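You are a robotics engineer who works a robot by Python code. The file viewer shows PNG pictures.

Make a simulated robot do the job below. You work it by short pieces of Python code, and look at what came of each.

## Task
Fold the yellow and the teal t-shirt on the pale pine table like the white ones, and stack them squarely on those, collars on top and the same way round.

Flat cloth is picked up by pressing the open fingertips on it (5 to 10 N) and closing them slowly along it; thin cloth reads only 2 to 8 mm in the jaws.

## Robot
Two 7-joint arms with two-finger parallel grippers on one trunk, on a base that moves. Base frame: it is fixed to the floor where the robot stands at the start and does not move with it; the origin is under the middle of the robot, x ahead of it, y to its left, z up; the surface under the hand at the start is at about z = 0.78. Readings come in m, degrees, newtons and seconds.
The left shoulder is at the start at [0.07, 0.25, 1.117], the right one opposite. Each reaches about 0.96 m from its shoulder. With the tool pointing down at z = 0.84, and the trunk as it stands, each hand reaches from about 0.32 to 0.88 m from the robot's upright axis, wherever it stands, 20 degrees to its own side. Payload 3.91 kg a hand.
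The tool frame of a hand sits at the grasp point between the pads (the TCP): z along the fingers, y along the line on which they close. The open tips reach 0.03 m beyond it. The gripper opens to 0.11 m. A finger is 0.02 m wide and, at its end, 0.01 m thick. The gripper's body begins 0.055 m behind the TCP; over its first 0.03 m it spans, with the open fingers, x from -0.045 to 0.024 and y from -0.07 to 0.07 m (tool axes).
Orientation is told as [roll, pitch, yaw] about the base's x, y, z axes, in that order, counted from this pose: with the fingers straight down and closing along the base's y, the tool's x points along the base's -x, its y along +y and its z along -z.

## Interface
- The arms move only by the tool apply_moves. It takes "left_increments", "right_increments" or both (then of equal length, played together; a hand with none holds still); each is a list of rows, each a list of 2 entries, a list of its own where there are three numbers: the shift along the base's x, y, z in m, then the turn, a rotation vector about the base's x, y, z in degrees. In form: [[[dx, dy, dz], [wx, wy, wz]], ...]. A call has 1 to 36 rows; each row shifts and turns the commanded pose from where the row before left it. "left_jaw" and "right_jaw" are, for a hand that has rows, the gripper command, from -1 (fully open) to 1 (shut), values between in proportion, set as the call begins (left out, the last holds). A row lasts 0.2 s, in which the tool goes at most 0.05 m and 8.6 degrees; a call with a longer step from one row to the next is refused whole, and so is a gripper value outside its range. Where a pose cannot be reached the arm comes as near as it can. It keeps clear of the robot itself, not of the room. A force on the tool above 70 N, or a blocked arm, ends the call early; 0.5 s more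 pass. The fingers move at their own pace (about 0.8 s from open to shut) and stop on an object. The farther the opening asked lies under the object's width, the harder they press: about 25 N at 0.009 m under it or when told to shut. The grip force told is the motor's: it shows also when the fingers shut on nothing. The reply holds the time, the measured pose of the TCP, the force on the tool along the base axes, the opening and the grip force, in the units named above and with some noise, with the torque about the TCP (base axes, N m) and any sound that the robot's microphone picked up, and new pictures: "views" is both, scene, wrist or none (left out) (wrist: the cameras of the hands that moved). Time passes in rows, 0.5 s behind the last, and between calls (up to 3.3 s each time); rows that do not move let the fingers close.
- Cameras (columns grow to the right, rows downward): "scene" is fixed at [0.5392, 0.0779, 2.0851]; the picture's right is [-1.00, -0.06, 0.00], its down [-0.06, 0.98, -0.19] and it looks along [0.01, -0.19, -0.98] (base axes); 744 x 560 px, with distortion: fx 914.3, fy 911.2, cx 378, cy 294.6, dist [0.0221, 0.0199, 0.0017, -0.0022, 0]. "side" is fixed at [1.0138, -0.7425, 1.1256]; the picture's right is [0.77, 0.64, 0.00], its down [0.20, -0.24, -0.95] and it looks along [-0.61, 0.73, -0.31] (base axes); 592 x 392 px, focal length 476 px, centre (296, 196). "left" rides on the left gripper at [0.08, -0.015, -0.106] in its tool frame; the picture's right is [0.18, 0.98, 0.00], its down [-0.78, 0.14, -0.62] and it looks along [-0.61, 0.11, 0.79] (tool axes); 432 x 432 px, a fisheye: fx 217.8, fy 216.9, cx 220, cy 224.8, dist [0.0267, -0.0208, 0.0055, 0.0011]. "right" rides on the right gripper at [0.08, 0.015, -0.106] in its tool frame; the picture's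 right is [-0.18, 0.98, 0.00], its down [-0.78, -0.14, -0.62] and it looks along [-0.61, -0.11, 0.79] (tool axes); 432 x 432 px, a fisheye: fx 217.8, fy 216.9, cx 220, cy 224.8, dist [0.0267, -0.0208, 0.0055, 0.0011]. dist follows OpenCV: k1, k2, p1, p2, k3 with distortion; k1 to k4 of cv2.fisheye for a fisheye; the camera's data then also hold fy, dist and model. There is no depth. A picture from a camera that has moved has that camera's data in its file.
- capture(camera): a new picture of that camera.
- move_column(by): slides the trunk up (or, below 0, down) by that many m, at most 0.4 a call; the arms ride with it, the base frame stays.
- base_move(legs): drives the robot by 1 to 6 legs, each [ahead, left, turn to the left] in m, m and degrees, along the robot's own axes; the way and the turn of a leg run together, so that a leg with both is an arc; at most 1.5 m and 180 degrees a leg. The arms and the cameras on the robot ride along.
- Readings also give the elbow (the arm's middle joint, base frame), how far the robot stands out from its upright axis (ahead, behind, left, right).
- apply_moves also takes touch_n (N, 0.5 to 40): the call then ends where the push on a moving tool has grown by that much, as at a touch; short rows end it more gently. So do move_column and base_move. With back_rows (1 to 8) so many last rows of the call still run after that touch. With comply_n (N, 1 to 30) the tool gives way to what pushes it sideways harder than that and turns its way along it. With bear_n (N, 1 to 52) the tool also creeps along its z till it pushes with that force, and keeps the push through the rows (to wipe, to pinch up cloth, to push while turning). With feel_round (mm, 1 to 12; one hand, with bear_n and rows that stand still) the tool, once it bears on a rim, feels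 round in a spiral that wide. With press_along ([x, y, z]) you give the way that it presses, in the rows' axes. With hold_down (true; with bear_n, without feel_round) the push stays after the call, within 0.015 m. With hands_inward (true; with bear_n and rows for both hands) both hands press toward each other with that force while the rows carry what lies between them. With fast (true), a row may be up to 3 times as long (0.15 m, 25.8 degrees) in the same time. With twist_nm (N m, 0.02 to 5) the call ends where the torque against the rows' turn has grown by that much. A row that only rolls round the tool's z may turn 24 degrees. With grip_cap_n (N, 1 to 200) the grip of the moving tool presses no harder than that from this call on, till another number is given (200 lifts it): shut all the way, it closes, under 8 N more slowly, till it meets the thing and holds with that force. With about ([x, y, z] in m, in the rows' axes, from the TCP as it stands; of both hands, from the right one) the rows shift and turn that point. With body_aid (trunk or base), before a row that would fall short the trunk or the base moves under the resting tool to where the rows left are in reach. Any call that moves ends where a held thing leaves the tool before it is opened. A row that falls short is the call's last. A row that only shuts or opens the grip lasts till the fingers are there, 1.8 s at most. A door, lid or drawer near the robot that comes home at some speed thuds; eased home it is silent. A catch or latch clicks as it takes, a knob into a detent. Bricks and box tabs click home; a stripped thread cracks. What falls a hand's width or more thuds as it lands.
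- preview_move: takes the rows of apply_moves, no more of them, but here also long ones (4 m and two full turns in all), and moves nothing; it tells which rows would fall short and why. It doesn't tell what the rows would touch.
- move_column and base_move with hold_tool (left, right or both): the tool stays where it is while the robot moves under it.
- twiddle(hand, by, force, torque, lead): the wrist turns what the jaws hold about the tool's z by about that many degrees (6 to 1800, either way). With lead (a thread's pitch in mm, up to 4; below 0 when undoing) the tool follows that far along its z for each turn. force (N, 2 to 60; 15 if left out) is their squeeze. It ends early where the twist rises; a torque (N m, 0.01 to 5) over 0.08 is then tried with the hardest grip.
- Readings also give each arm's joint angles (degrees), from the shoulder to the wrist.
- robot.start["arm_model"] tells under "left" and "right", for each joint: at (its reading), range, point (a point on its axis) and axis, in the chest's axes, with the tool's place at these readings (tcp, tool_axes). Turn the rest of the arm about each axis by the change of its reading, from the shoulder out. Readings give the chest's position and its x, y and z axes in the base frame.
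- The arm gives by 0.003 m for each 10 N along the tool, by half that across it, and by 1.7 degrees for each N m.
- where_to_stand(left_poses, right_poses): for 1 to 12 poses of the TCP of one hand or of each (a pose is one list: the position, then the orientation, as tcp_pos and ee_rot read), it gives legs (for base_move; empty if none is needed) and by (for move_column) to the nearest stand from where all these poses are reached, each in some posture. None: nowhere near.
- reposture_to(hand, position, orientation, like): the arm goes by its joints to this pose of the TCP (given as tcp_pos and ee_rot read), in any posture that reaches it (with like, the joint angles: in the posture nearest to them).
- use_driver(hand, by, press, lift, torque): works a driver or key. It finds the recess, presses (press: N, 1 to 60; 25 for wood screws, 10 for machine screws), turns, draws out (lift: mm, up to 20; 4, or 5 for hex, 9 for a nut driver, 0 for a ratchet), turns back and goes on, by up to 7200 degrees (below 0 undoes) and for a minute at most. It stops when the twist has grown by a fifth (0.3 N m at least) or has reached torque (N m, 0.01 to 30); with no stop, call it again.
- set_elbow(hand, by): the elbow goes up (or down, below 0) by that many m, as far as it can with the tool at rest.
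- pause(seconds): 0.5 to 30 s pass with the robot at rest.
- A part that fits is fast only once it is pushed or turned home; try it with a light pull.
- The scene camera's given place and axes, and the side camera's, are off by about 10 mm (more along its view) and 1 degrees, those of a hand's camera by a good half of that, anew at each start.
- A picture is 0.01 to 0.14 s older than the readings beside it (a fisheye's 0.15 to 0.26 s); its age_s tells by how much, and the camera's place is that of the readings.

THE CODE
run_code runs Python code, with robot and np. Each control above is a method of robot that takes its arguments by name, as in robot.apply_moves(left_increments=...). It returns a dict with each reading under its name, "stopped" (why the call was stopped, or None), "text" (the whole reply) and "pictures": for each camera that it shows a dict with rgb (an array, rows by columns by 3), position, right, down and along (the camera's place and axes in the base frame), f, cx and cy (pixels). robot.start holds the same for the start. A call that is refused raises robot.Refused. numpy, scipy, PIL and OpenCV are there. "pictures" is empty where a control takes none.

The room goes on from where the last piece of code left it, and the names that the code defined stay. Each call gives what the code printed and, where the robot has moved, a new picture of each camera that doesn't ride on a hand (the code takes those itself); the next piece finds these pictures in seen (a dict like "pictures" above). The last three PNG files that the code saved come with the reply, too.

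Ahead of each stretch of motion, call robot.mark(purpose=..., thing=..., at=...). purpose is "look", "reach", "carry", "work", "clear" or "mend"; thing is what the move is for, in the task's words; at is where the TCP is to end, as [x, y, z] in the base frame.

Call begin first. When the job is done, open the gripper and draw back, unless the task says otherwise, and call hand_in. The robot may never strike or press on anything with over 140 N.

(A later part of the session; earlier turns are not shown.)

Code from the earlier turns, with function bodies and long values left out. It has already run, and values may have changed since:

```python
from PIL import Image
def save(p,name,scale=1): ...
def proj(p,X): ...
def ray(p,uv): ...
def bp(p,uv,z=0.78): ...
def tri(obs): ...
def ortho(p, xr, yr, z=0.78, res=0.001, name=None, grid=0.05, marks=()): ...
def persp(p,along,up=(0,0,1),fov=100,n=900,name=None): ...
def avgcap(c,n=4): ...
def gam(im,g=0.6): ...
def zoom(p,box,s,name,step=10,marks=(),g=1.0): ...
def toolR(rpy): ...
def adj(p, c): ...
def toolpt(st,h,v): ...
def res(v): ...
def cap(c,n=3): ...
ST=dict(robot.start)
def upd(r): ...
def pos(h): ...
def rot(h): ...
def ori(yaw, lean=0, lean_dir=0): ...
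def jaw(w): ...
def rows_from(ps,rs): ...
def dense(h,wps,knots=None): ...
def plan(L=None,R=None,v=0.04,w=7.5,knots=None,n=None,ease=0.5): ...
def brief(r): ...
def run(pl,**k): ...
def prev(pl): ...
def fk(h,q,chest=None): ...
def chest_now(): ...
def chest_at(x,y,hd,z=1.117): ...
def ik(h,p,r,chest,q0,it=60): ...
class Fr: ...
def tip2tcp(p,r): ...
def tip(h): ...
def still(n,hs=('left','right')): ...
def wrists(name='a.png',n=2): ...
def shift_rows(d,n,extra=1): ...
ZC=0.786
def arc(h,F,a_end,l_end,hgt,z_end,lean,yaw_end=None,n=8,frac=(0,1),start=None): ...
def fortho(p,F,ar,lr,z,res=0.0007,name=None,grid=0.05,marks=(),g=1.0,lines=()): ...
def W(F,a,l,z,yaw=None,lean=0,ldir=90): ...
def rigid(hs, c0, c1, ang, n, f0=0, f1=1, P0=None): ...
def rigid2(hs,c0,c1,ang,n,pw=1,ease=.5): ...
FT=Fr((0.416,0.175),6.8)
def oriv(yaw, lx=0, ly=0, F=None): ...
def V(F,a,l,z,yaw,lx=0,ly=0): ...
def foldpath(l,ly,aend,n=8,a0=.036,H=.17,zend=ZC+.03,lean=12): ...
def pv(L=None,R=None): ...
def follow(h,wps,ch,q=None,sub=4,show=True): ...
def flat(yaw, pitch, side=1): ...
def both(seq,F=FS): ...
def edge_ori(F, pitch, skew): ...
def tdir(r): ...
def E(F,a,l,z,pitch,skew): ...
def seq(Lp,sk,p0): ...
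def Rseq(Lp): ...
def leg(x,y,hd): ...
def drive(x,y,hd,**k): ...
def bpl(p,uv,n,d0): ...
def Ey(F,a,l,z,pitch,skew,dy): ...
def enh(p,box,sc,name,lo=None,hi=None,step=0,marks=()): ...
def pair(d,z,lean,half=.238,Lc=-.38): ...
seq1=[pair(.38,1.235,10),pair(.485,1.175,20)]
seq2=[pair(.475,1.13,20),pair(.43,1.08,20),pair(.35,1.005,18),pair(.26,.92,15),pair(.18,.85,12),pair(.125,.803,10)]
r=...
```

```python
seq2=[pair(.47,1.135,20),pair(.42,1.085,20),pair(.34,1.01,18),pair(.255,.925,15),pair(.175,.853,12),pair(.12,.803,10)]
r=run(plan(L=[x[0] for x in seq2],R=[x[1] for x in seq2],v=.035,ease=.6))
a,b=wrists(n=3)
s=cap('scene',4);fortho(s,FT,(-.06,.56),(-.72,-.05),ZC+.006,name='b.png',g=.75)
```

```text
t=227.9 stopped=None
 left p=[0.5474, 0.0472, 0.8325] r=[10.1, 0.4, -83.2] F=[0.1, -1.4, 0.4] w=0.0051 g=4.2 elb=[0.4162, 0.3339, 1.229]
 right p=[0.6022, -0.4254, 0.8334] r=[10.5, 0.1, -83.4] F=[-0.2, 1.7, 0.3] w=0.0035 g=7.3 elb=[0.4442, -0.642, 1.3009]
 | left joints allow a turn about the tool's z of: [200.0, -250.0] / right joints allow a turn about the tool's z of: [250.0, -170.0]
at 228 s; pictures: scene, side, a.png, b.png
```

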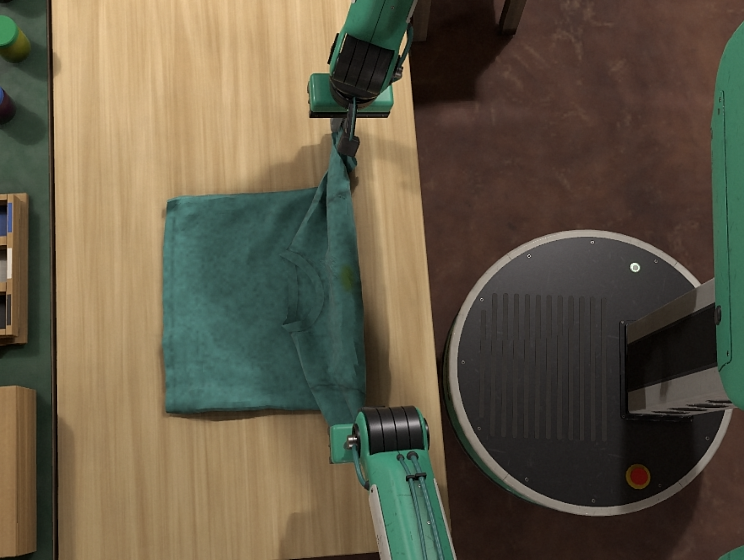

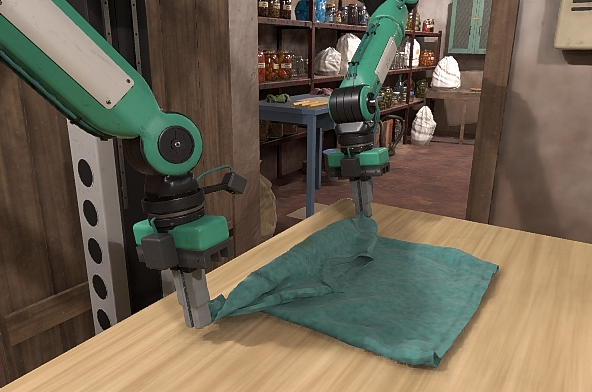

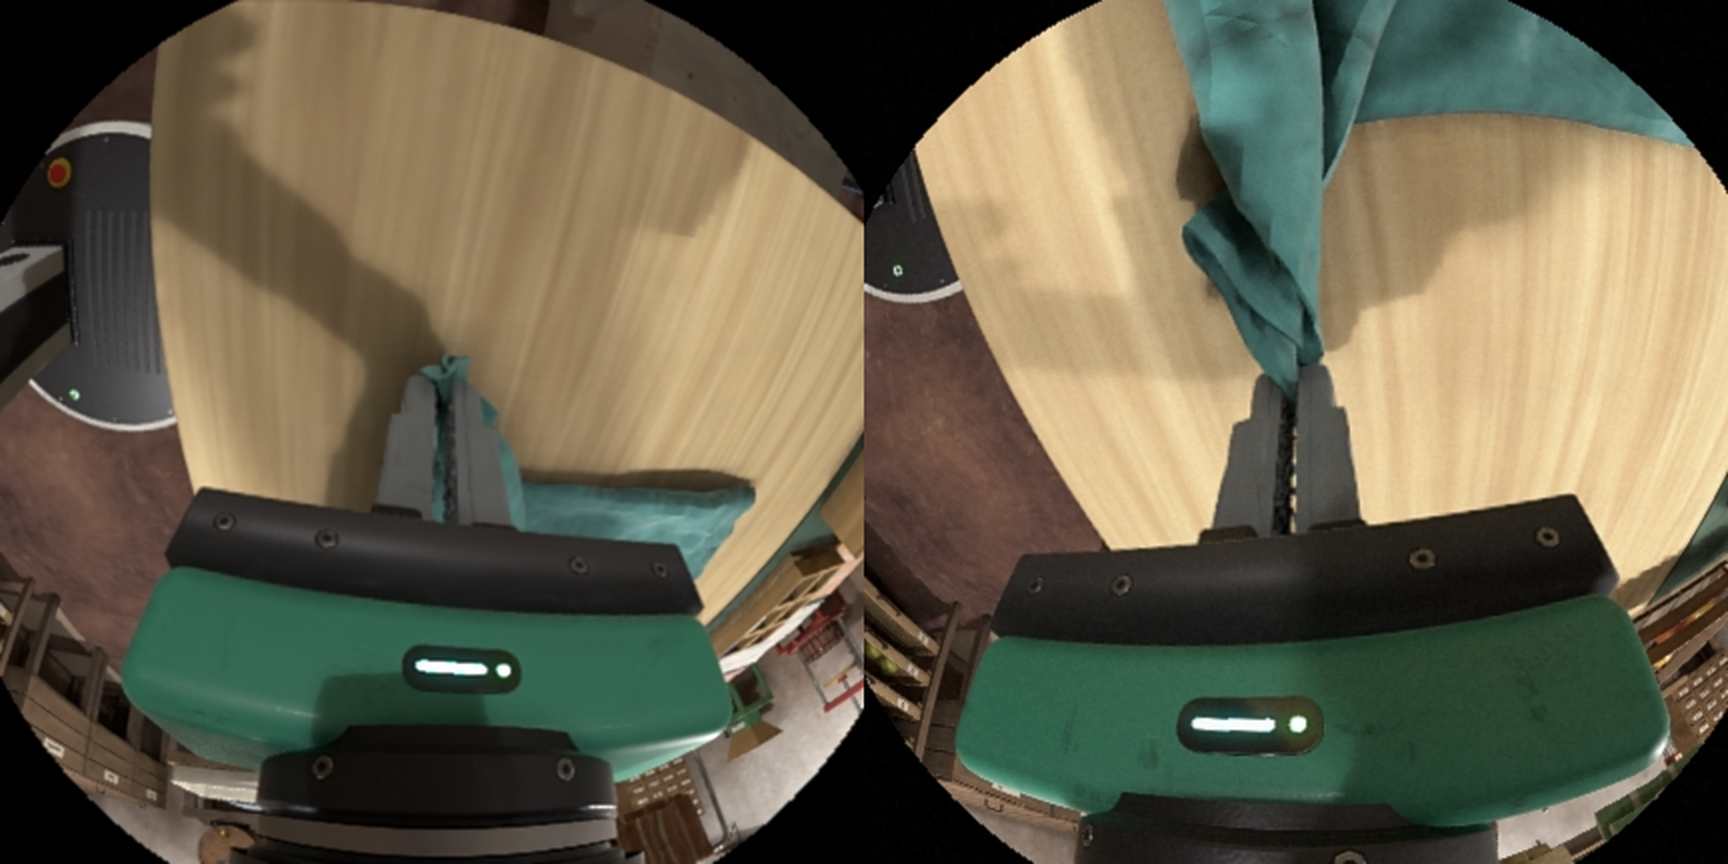

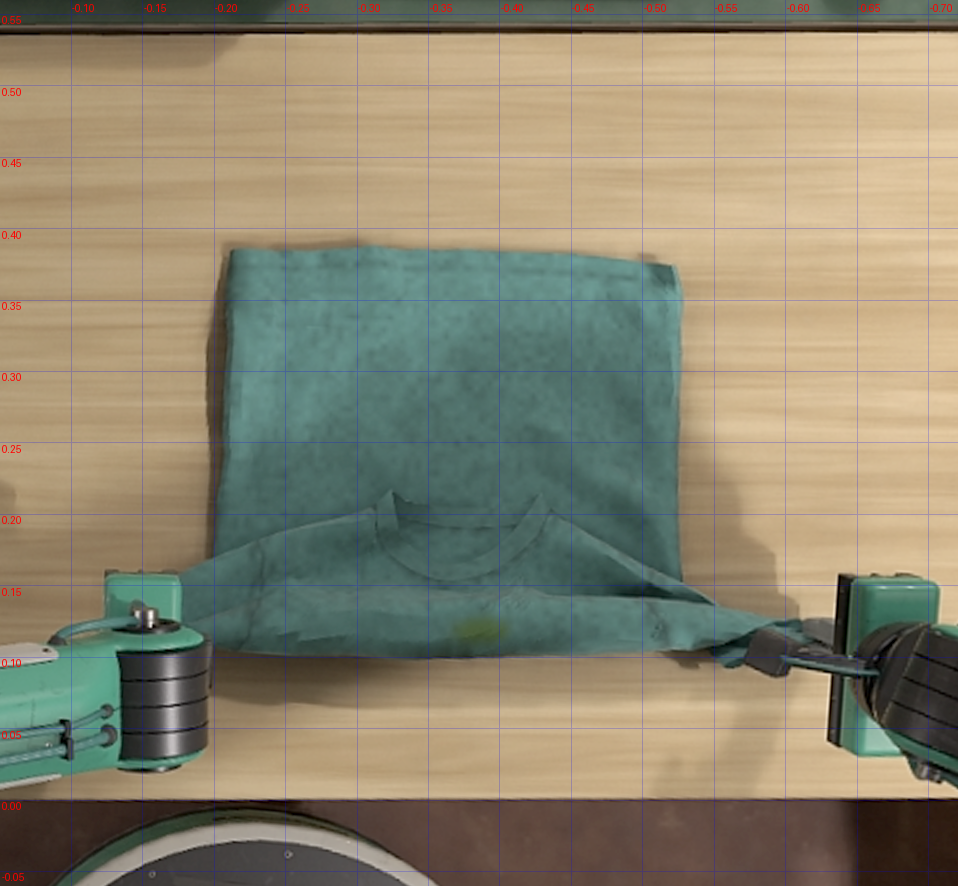

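```python
robot.mark(purpose='clear',thing='teal t-shirt',at=FT.w(.15,-.16,.93).tolist())
r=run(still(2),left_jaw=jaw(.034),right_jaw=jaw(.034))
p1=pair(.112,.83,8,half=.25);p2=pair(.14,.90,0,half=.23)
r=run(plan(L=[p1[0],p2[0]],R=[p1[1],p2[1]],v=.035,ease=.6))
r=upd(robot.move_column(by=-0.37,hold_tool='both'));brief(r);print(r['chest position'])
a,b=wrists(n=3)
s=cap('scene',4);fortho(s,FT,(-.06,.56),(-.72,-.05),ZC+.006,name='b.png',g=.75)
sd=cap('side',4);enh(sd,(180,190,510,380),4,'c.png',step=0)
```

```text
t=229.4 stopped=None
 left p=[0.5474, 0.0467, 0.8328] r=[10.1, 0.4, -83.2] F=[0.1, -0.2, 0.4] w=0.0339 g=0.0 elb=[0.4162, 0.3339, 1.229]
 right p=[0.6031, -0.425, 0.8335] r=[10.5, 0.1, -83.4] F=[0.1, 0.0, 0.4] w=0.0343 g=0.0 elb=[0.4452, -0.6409, 1.301]
 | left joints allow a turn about the tool's z of: [200.0, -250.0] / right joints allow a turn about the tool's z of: [250.0, -170.0]
t=230.7 stopped=None
 left p=[0.5725, 0.0425, 0.9302] r=[0.0, 0.0, -83.3] F=[-0.2, 0.3, 0.3] w=0.0339 g=0.1 elb=[0.442, 0.351, 1.286]
 right p=[0.6276, -0.414, 0.93] r=[-0.3, 0.1, -83.3] F=[0.4, 0.4, 0.4] w=0.0343 g=0.0 elb=[0.466, -0.6459, 1.3651]
 | left joints allow a turn about the tool's z of: [170.0, -250.0] / right joints allow a turn about the tool's z of: [220.0, -130.0]
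t=236.8 stopped=None
 left p=[0.5727, 0.0432, 0.9311] r=[0.2, -0.1, -83.5] F=[0.0, 0.0, 0.2] w=0.0339 g=0.0 elb=[0.4499, 0.3929, 1.0878]
 right p=[0.6268, -0.4145, 0.9304] r=[-0.1, 0.2, -83.0] F=[-0.1, 0.1, 0.5] w=0.0343 g=0.1 elb=[0.3989, -0.7071, 1.1661]
[0.1019, -0.1407, 1.0786]
at 237 s; pictures: scene, side, a.png, b.png, c.png
```

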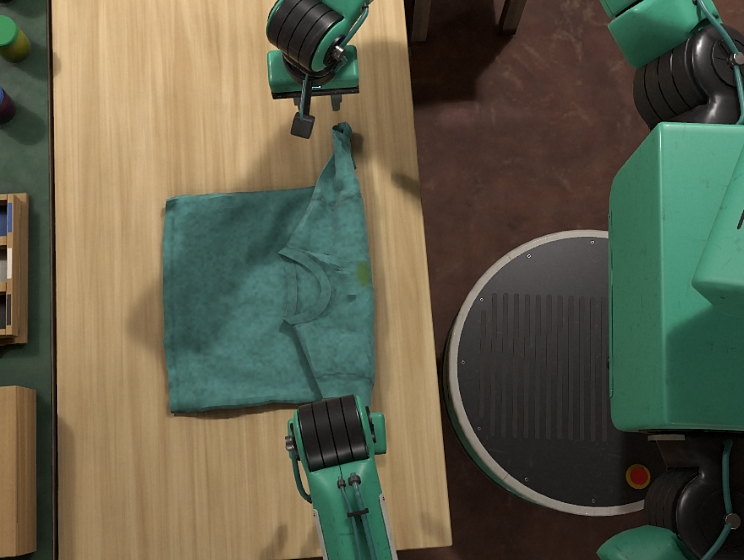

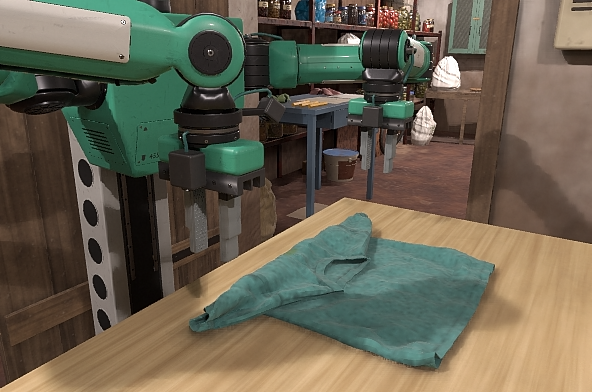

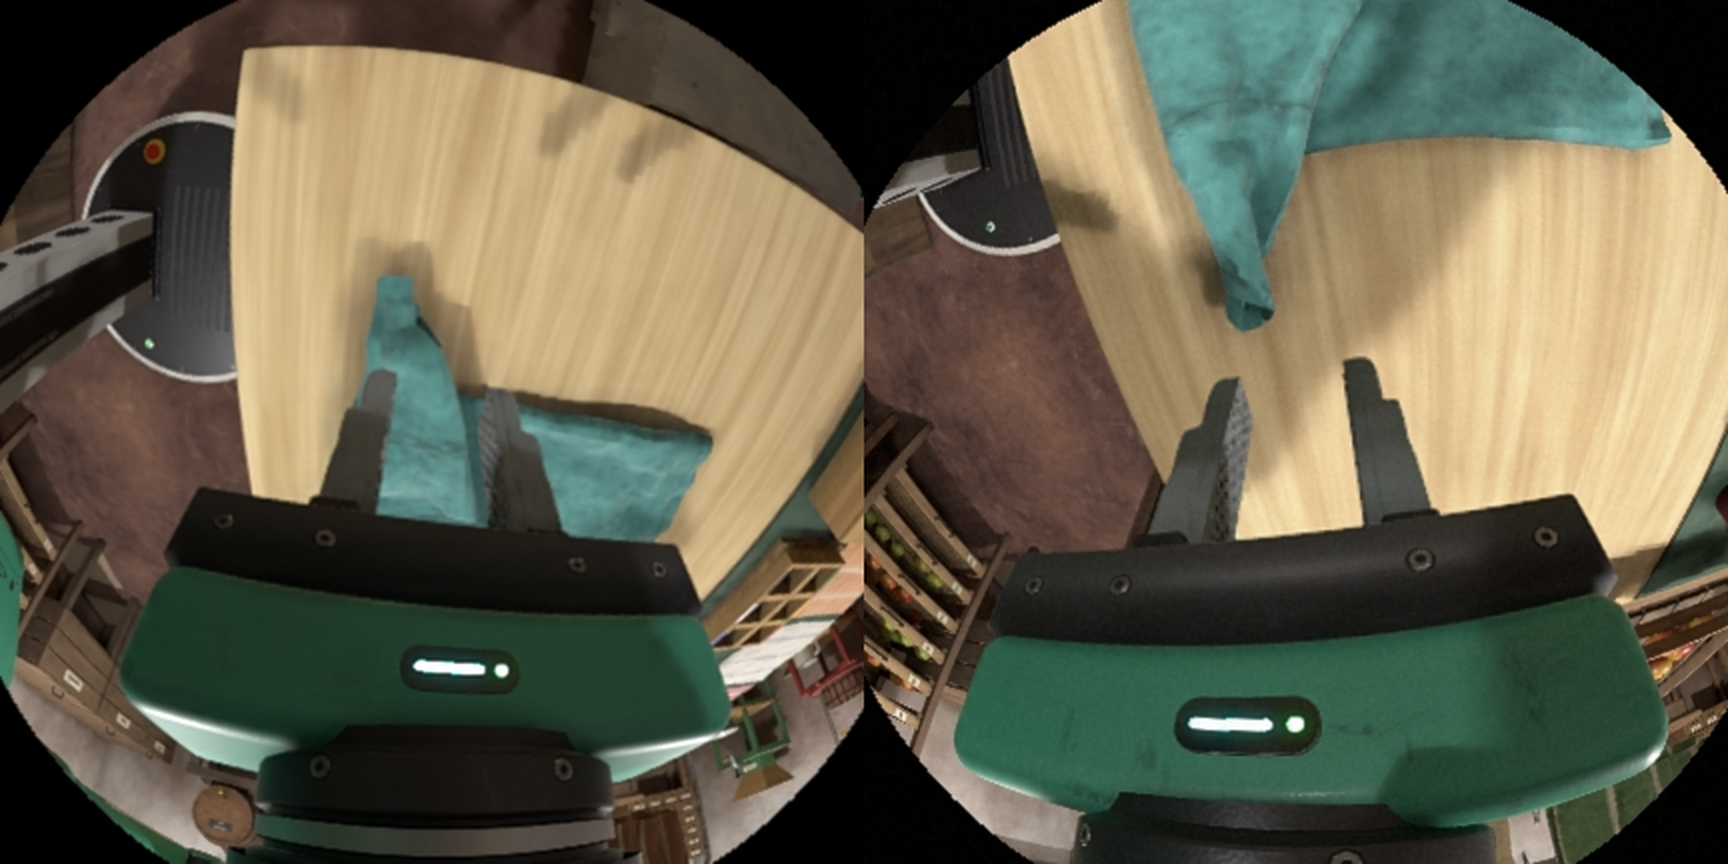

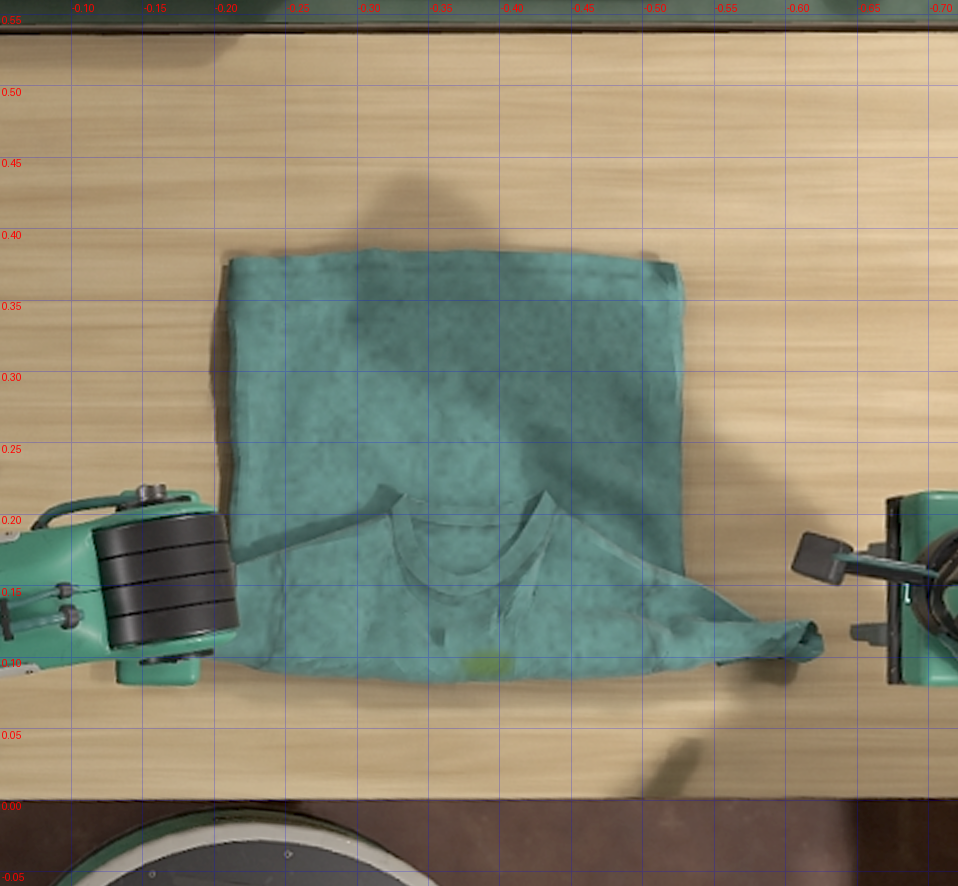

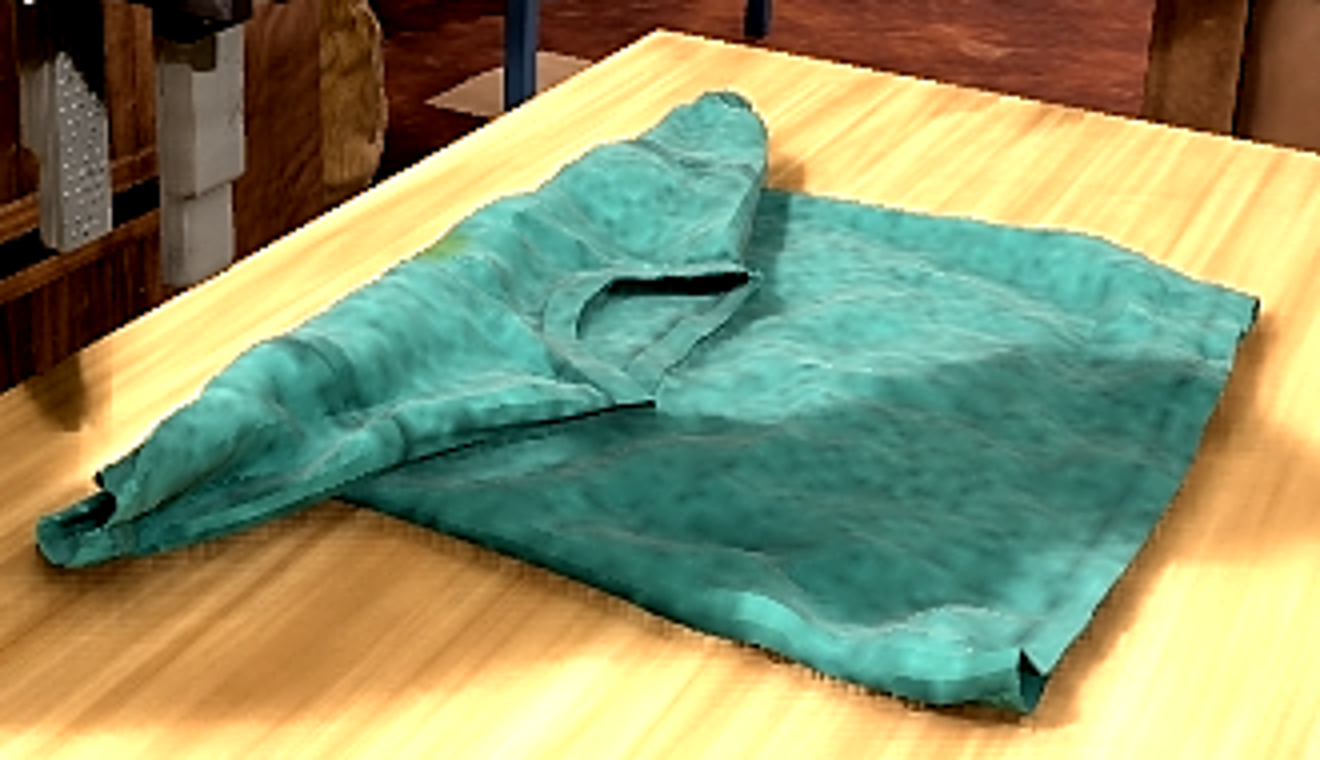

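```python
import inspect
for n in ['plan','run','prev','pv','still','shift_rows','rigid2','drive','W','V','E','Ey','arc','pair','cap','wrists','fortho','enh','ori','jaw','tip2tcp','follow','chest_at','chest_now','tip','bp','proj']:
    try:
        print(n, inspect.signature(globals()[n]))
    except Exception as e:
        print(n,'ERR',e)
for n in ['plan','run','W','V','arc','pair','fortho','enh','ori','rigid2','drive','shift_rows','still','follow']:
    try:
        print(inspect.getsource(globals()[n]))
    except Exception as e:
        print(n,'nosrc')
p=cap('scene',4)
fortho(p,FT,(-0.08,0.60),(0.05,-1.15),0.787,0.001,'o.png',0.05)
```

```text
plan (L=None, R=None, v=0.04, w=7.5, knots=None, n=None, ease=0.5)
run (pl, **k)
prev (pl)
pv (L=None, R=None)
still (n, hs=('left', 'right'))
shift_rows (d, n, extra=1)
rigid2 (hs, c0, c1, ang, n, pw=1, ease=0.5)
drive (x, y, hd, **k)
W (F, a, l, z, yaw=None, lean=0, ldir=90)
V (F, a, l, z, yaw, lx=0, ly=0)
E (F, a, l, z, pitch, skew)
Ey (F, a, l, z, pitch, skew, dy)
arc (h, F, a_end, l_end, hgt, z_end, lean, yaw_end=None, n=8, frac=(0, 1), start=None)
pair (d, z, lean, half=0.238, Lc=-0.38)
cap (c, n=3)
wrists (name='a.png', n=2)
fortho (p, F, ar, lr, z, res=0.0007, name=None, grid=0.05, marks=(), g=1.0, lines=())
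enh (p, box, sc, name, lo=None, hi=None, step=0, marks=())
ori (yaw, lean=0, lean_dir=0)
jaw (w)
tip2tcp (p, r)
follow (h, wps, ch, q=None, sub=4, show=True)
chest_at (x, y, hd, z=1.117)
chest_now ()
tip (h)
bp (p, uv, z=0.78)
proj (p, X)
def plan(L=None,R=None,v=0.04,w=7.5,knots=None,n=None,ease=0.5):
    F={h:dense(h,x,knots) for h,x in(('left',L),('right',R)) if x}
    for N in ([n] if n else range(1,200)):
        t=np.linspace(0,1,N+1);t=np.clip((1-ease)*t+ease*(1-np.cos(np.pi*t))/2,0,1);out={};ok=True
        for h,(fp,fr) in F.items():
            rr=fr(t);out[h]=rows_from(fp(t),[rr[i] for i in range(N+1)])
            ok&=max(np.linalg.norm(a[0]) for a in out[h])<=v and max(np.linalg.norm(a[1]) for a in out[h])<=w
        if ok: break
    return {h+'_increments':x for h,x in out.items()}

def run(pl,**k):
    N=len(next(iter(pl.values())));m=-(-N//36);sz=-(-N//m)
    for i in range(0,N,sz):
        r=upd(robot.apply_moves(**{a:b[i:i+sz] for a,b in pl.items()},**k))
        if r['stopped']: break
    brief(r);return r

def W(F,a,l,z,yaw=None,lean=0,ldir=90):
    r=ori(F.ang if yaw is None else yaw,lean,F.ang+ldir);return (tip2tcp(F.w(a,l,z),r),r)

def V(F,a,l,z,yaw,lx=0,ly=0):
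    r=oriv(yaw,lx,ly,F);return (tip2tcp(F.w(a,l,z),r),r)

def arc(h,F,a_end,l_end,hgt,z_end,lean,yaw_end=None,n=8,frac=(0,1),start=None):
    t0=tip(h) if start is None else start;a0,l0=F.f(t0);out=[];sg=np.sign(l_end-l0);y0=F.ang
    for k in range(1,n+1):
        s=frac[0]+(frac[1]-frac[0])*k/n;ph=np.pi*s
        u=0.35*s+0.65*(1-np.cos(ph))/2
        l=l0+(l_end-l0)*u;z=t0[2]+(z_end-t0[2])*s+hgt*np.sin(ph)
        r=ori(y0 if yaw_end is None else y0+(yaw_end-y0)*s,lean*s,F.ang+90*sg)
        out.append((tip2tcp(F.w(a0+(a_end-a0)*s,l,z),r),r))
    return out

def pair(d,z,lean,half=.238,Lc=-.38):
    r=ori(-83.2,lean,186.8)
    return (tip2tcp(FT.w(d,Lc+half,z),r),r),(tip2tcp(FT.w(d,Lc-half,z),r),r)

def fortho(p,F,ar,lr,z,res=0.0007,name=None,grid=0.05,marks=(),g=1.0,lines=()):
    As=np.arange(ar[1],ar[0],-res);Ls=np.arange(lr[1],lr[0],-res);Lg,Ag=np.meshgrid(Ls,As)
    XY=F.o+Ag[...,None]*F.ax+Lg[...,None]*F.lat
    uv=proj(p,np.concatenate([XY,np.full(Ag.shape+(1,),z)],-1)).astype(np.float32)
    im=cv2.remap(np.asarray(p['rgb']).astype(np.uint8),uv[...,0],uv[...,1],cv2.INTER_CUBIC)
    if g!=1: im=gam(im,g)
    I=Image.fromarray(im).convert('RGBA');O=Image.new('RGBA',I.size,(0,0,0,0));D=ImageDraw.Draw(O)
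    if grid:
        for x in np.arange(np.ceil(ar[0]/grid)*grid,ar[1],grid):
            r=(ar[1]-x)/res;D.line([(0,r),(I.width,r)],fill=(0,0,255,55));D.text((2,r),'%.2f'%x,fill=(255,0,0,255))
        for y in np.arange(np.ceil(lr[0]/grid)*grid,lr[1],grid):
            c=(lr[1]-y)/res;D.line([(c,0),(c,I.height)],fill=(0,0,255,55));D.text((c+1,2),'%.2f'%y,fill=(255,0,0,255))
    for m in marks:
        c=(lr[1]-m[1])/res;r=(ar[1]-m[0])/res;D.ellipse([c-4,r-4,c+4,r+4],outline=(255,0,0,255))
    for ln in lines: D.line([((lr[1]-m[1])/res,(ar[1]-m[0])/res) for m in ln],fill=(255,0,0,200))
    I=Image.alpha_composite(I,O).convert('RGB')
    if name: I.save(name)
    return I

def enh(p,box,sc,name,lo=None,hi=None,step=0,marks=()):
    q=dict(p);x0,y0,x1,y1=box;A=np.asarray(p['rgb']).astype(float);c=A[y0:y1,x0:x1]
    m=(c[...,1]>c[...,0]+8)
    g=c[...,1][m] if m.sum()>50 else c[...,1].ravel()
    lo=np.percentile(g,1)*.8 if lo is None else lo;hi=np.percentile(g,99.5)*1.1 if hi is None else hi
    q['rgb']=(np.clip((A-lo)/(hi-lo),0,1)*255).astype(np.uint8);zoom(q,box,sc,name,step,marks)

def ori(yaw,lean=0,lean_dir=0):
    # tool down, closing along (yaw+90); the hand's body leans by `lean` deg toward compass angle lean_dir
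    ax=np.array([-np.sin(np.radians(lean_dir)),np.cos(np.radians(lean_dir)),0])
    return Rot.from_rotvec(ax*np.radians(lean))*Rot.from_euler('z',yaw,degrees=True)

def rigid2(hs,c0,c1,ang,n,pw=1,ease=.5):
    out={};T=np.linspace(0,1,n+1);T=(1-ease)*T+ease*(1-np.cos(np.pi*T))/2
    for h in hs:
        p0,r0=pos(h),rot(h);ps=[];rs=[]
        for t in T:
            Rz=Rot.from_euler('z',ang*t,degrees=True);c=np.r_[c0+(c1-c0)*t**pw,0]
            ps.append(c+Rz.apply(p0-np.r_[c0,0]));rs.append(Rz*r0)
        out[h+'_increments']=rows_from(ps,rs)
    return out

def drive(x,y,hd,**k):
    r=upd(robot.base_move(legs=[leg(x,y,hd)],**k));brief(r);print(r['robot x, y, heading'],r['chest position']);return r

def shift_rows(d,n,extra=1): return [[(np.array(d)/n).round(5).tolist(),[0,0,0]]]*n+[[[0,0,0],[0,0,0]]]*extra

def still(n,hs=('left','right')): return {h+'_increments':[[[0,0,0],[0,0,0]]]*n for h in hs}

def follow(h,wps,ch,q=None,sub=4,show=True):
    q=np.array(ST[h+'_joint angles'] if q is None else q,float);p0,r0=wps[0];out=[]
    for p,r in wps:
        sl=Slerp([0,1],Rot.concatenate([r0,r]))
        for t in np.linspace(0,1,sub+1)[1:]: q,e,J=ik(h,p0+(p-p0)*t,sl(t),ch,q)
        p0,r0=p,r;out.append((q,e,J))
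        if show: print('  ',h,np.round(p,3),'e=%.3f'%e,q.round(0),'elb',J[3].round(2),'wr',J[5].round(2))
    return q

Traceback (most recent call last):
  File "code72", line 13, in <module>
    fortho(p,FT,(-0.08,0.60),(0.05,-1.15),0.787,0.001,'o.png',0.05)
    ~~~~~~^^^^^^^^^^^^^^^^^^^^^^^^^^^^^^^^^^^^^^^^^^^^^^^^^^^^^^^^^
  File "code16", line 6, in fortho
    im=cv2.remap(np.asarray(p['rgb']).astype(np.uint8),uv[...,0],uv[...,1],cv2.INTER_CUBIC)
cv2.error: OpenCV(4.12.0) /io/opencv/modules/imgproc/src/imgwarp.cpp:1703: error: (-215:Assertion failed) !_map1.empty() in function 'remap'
at 237 s; pictures: none, as the robot has not moved
```

```python
fortho(p,FT,(-0.08,0.60),(-1.15,0.05),0.787,0.001,'o.png',0.05)
Image.fromarray(np.asarray(p['rgb']).astype(np.uint8)).resize((1116,840),Image.LANCZOS).save('s.png')
a,b=wrists('a.png',2)
print(ST['left_joint angles'],ST['right_joint angles'])
```

```text
[91.5, 47.5, -84.4, 121.9, 94.0, -95.0, -9.2] [112.6, 55.2, -111.4, 113.5, -79.3, 82.6, -41.4]
at 237 s; pictures: o.png, s.png, a.png
```

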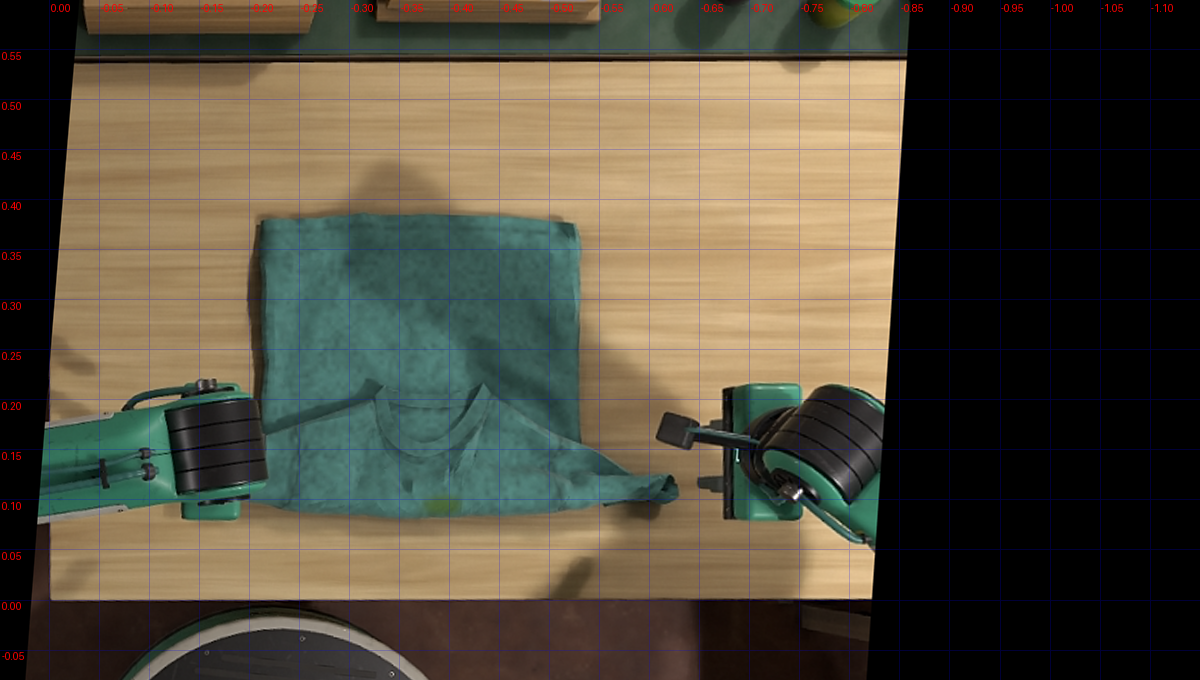

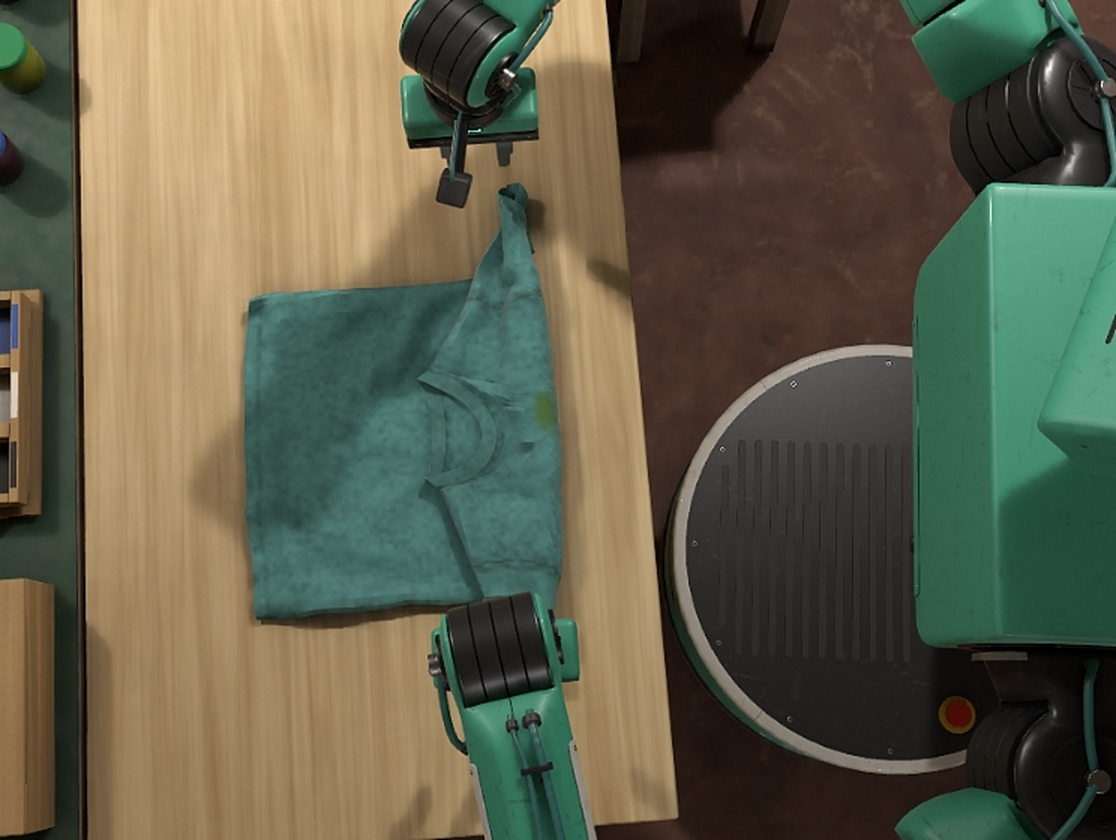

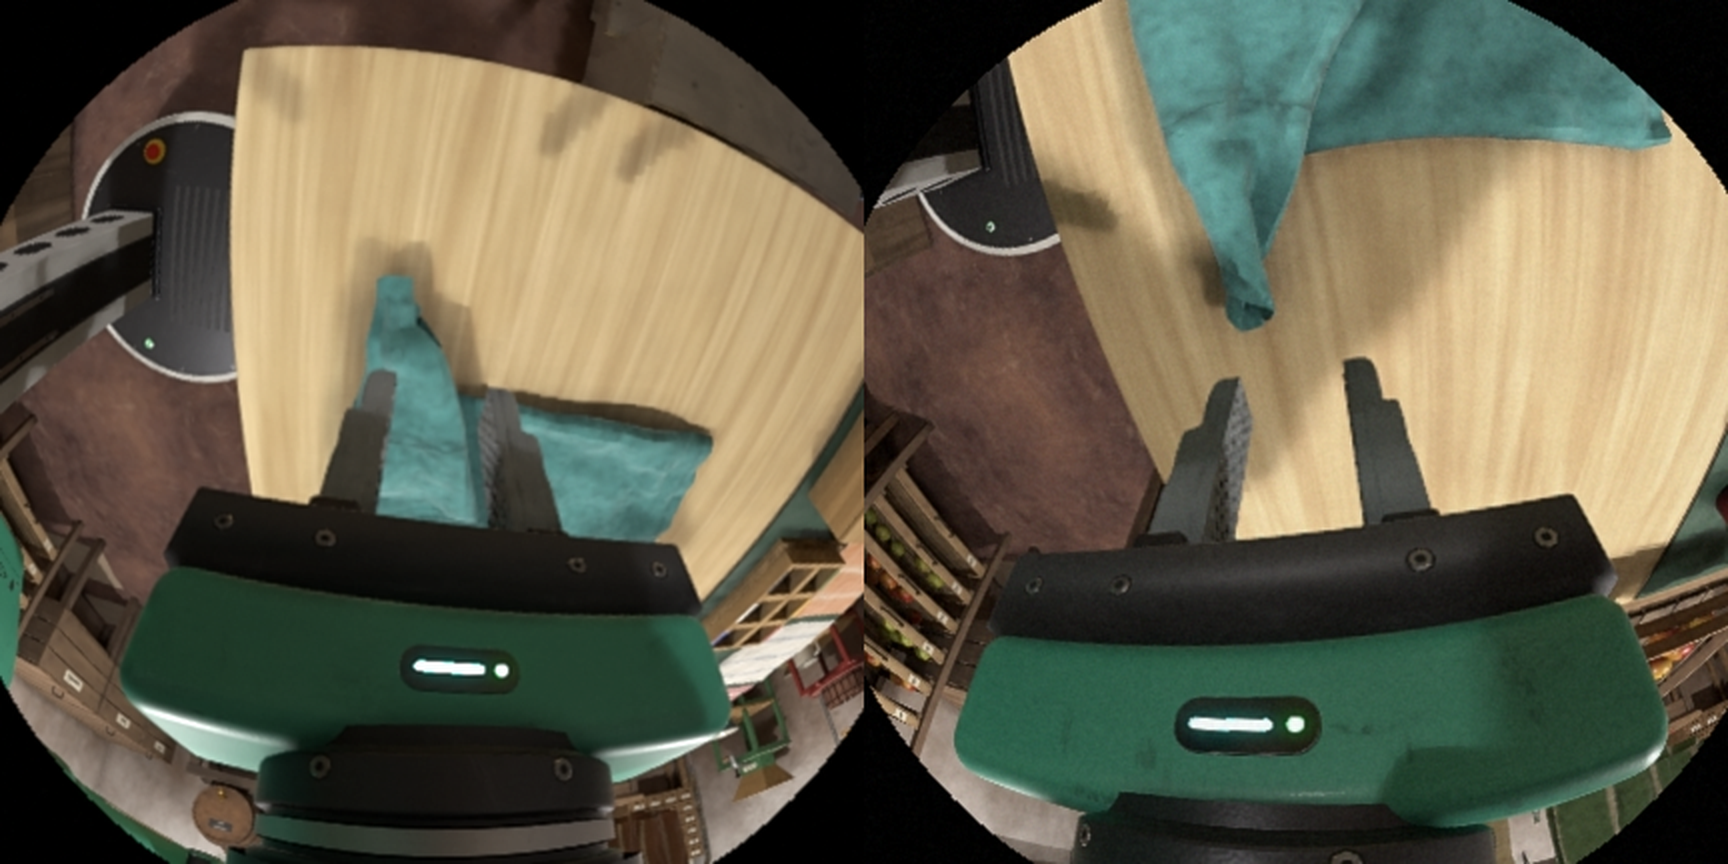

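```python
def pr2(d,z,lean,Ll=-.25,Lr=-.49,dl=0,dr=0):
    r=ori(-83.2,lean,6.8)   # lean>0: body leans away from the robot
    return (tip2tcp(FT.w(d+dl,Ll,z),r),r),(tip2tcp(FT.w(d+dr,Lr,z),r),r)
path=[(0.36,0.86,0),(0.36,0.786,0),(0.33,0.88,0),(0.27,0.98,0),(0.19,1.05,0),(0.11,1.075,0),(0.08,1.08,0),(0.2,1.04,0),(0.33,0.93,0),(0.42,0.83,0),(0.45,0.795,0),(0.49,0.80,-10)]
Lw=[pr2(*x)[0] for x in path];Rw=[pr2(*x)[1] for x in path]
pv(Lw,Rw)
ch=chest_now()
follow('left',Lw,ch);follow('right',Rw,ch)
s=cap('side',3);Image.fromarray(np.asarray(s['rgb']).astype(np.uint8)).resize((1184,784),Image.LANCZOS).save('s.png')
```

```text
12 rows: every row is in reach
   left [ 0.803 -0.031  0.89 ] e=0.000 [ 89.  21. -88.  70.  88. -91. -34.] elb [0.55 0.24 1.07] wr [ 0.8  -0.03  1.08]
   left [ 0.803 -0.031  0.816] e=0.000 [ 83.  20. -90.  69.  85. -86. -34.] elb [0.54 0.23 1.04] wr [ 0.8  -0.03  1.01]
   left [ 0.773 -0.034  0.91 ] e=0.000 [ 90.  23. -87.  78.  89. -93. -29.] elb [0.54 0.25 1.08] wr [ 0.77 -0.03  1.1 ]
   left [ 0.714 -0.041  1.01 ] e=0.000 [  98.   26.  -83.   88.   97. -100.  -21.] elb [0.53 0.27 1.13] wr [ 0.71 -0.04  1.2 ]
   left [ 0.634 -0.051  1.08 ] e=0.000 [ 104.   28.  -80.   99.  106. -105.  -10.] elb [0.51 0.29 1.17] wr [ 0.63 -0.05  1.27]
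   left [ 0.555 -0.06   1.105] e=0.000 [ 108.   29.  -77.  110.  113. -105.    2.] elb [0.5  0.29 1.19] wr [ 0.55 -0.06  1.3 ]
   left [ 0.525 -0.064  1.11 ] e=0.000 [ 109.   29.  -75.  113.  115. -104.    6.] elb [0.5  0.29 1.2 ] wr [ 0.53 -0.06  1.3 ]
   left [ 0.644 -0.05   1.07 ] e=0.000 [ 103.   28.  -80.   98.  104. -104.  -11.] elb [0.52 0.28 1.16] wr [ 0.64 -0.05  1.26]
   left [ 0.773 -0.034  0.96 ] e=0.000 [ 93.  23. -84.  77.  91. -97. -29.] elb [0.54 0.25 1.1 ] wr [ 0.77 -0.03  1.15]
   left [ 0.863 -0.024  0.86 ] e=0.000 [ 86.  14. -87.  52.  86. -89. -45.] elb [0.56 0.19 1.06] wr [ 0.86 -0.02  1.05]
   left [ 0.892 -0.02   0.825] e=0.000 [ 84.   8. -88.  38.  85. -86. -53.] elb [0.56 0.15 1.04] wr [ 0.89 -0.02  1.02]
   left [ 0.927 -0.016  0.83 ] e=0.000 [ 85.   7. -89.  37.  81. -78. -53.] elb [0.56 0.15 1.04] wr [ 0.89 -0.02  1.02]
   right [ 0.831 -0.269  0.89 ] e=0.000 [  98.   20. -106.   64.  -77.   82.  -54.] elb [ 0.55 -0.5   1.13] wr [ 0.83 -0.27  1.08]
   right [ 0.831 -0.269  0.816] e=0.000 [  93.   19. -108.   63.  -80.   76.  -54.] elb [ 0.55 -0.5   1.09] wr [ 0.83 -0.27  1.01]
   right [ 0.802 -0.272  0.91 ] e=0.000 [ 101.   24. -106.   73.  -77.   82.  -50.] elb [ 0.54 -0.53  1.15] wr [ 0.8  -0.27  1.1 ]
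   right [ 0.742 -0.28   1.01 ] e=0.000 [ 110.   29. -103.   85.  -72.   89.  -43.] elb [ 0.51 -0.57  1.2 ] wr [ 0.74 -0.28  1.2 ]
   right [ 0.663 -0.289  1.08 ] e=0.000 [ 118.   36. -100.   97.  -66.   94.  -36.] elb [ 0.47 -0.6   1.24] wr [ 0.66 -0.29  1.27]
   right [ 0.583 -0.299  1.105] e=0.000 [123.  41. -97. 110. -61.  95. -28.] elb [ 0.43 -0.64  1.25] wr [ 0.58 -0.3   1.3 ]
   right [ 0.553 -0.302  1.11 ] e=0.000 [125.  43. -97. 114. -59.  96. -25.] elb [ 0.42 -0.65  1.25] wr [ 0.55 -0.3   1.3 ]
   right [ 0.673 -0.288  1.07 ] e=0.000 [ 117.   35. -100.   96.  -67.   93.  -36.] elb [ 0.47 -0.6   1.23] wr [ 0.67 -0.29  1.26]
   right [ 0.802 -0.272  0.96 ] e=0.000 [ 105.   23. -104.   72.  -75.   86.  -50.] elb [ 0.53 -0.53  1.17] wr [ 0.8  -0.27  1.15]
   right [ 0.891 -0.262  0.86 ] e=0.000 [  93.   10. -106.   42.  -77.   82.  -66.] elb [ 0.57 -0.44  1.1 ] wr [ 0.89 -0.26  1.05]
   right [ 0.921 -0.258  0.825] e=0.000 [  88.   -0. -105.   20.  -76.   83.  -77.] elb [ 0.57 -0.37  1.06] wr [ 0.92 -0.26  1.02]
   right [ 0.955 -0.254  0.83 ] e=0.000 [  88.   -1. -106.   18.  -78.   73.  -78.] elb [ 0.57 -0.36  1.06] wr [ 0.92 -0.26  1.02]
at 237 s; pictures: scene, side, s.png
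```

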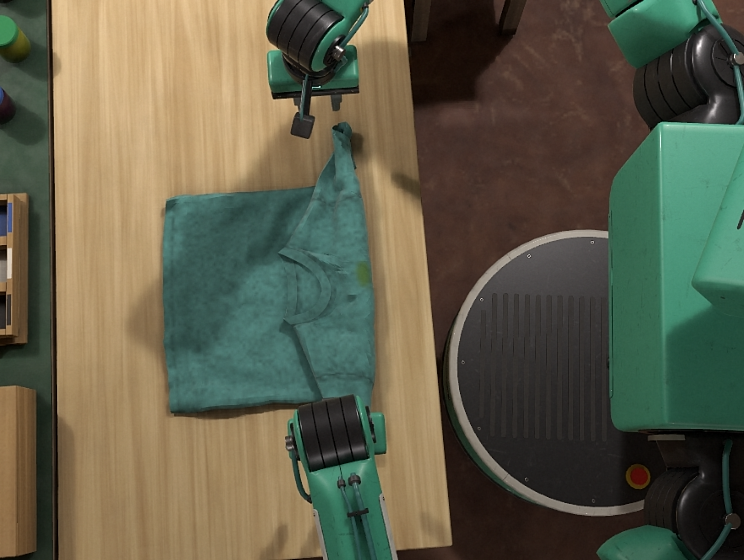

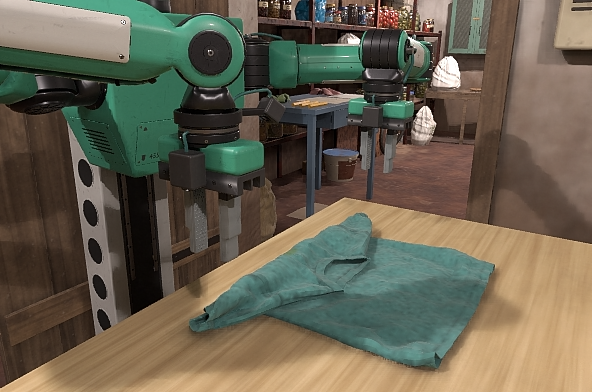

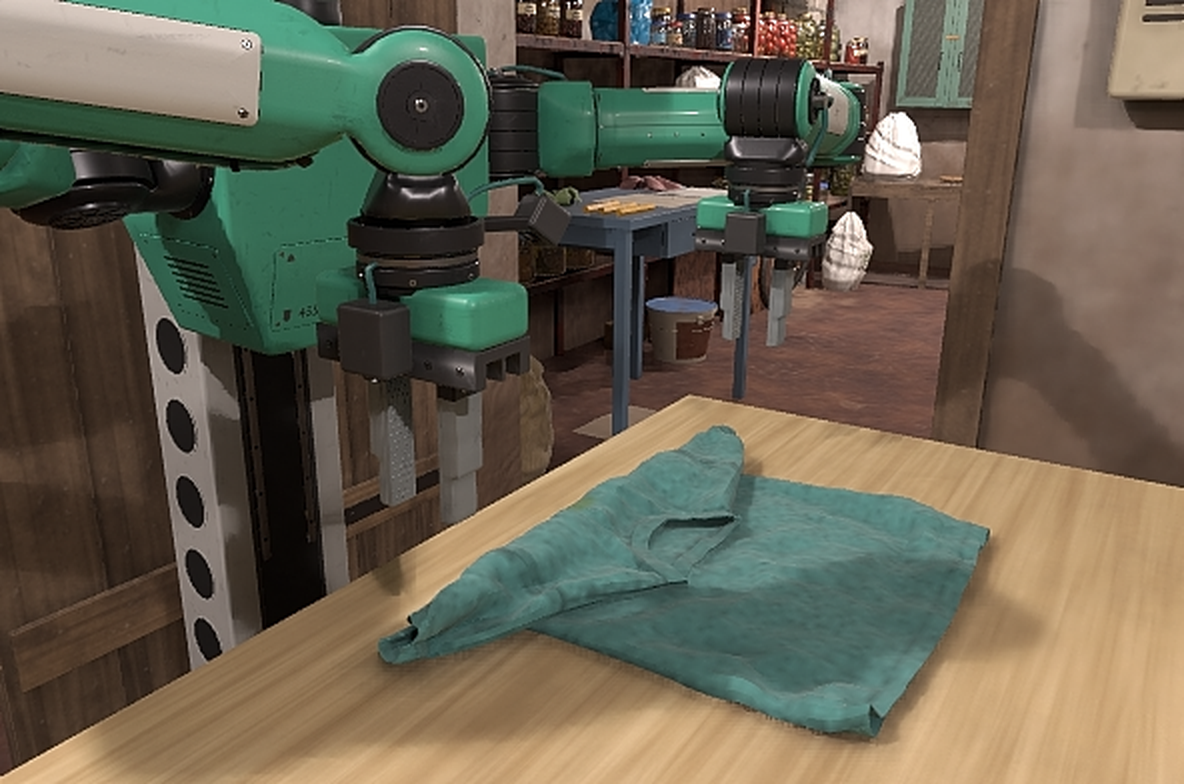

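```python
Ll,Lr=-.25,-.49
A=pr2(0.27,0.885,0,-.215,-.525);B=pr2(0.358,0.835,0,Ll,Lr,dl=0.001,dr=-0.002)
robot.mark(purpose='reach',thing='teal t-shirt (hem corners)',at=pr2(0.358,ZC,0)[0][0].round(3).tolist())
pl=plan(L=[A[0],B[0]],R=[A[1],B[1]],v=0.04)
r=run(pl,left_jaw=jaw(0.04),right_jaw=jaw(0.04))
a,b=wrists('a.png',2)
I1=fortho(a,FT,(0.28,0.45),(-0.33,-0.15),0.788,0.0003,None,0.02,marks=[FT.f(tip('left'))])
I2=fortho(b,FT,(0.28,0.45),(-0.57,-0.39),0.788,0.0003,None,0.02,marks=[FT.f(tip('right'))])
Image.fromarray(np.hstack([np.asarray(I1)[:560,:598],np.asarray(I2)[:560,:598]])).save('o.png')
print(FT.f(tip('left')),FT.f(tip('right')))
```

```text
t=239.1 stopped=None
 left p=[0.8018, -0.031, 0.8635] r=[-0.4, -0.1, -83.0] F=[-0.1, 0.1, 0.0] w=0.0402 g=0.1 elb=[0.545, 0.24, 1.058]
 right p=[0.828, -0.2692, 0.8641] r=[0.0, -0.2, -83.2] F=[-0.4, 0.3, 0.4] w=0.0406 g=0.0 elb=[0.549, -0.51, 1.1242]
 | left joints allow a turn about the tool's z of: [130.0, -200.0] / right joints allow a turn about the tool's z of: [230.0, -120.0]
[ 0.35848562 -0.25028423] [ 0.35650675 -0.48996243]
at 239 s; pictures: scene, side, a.png, o.png
```

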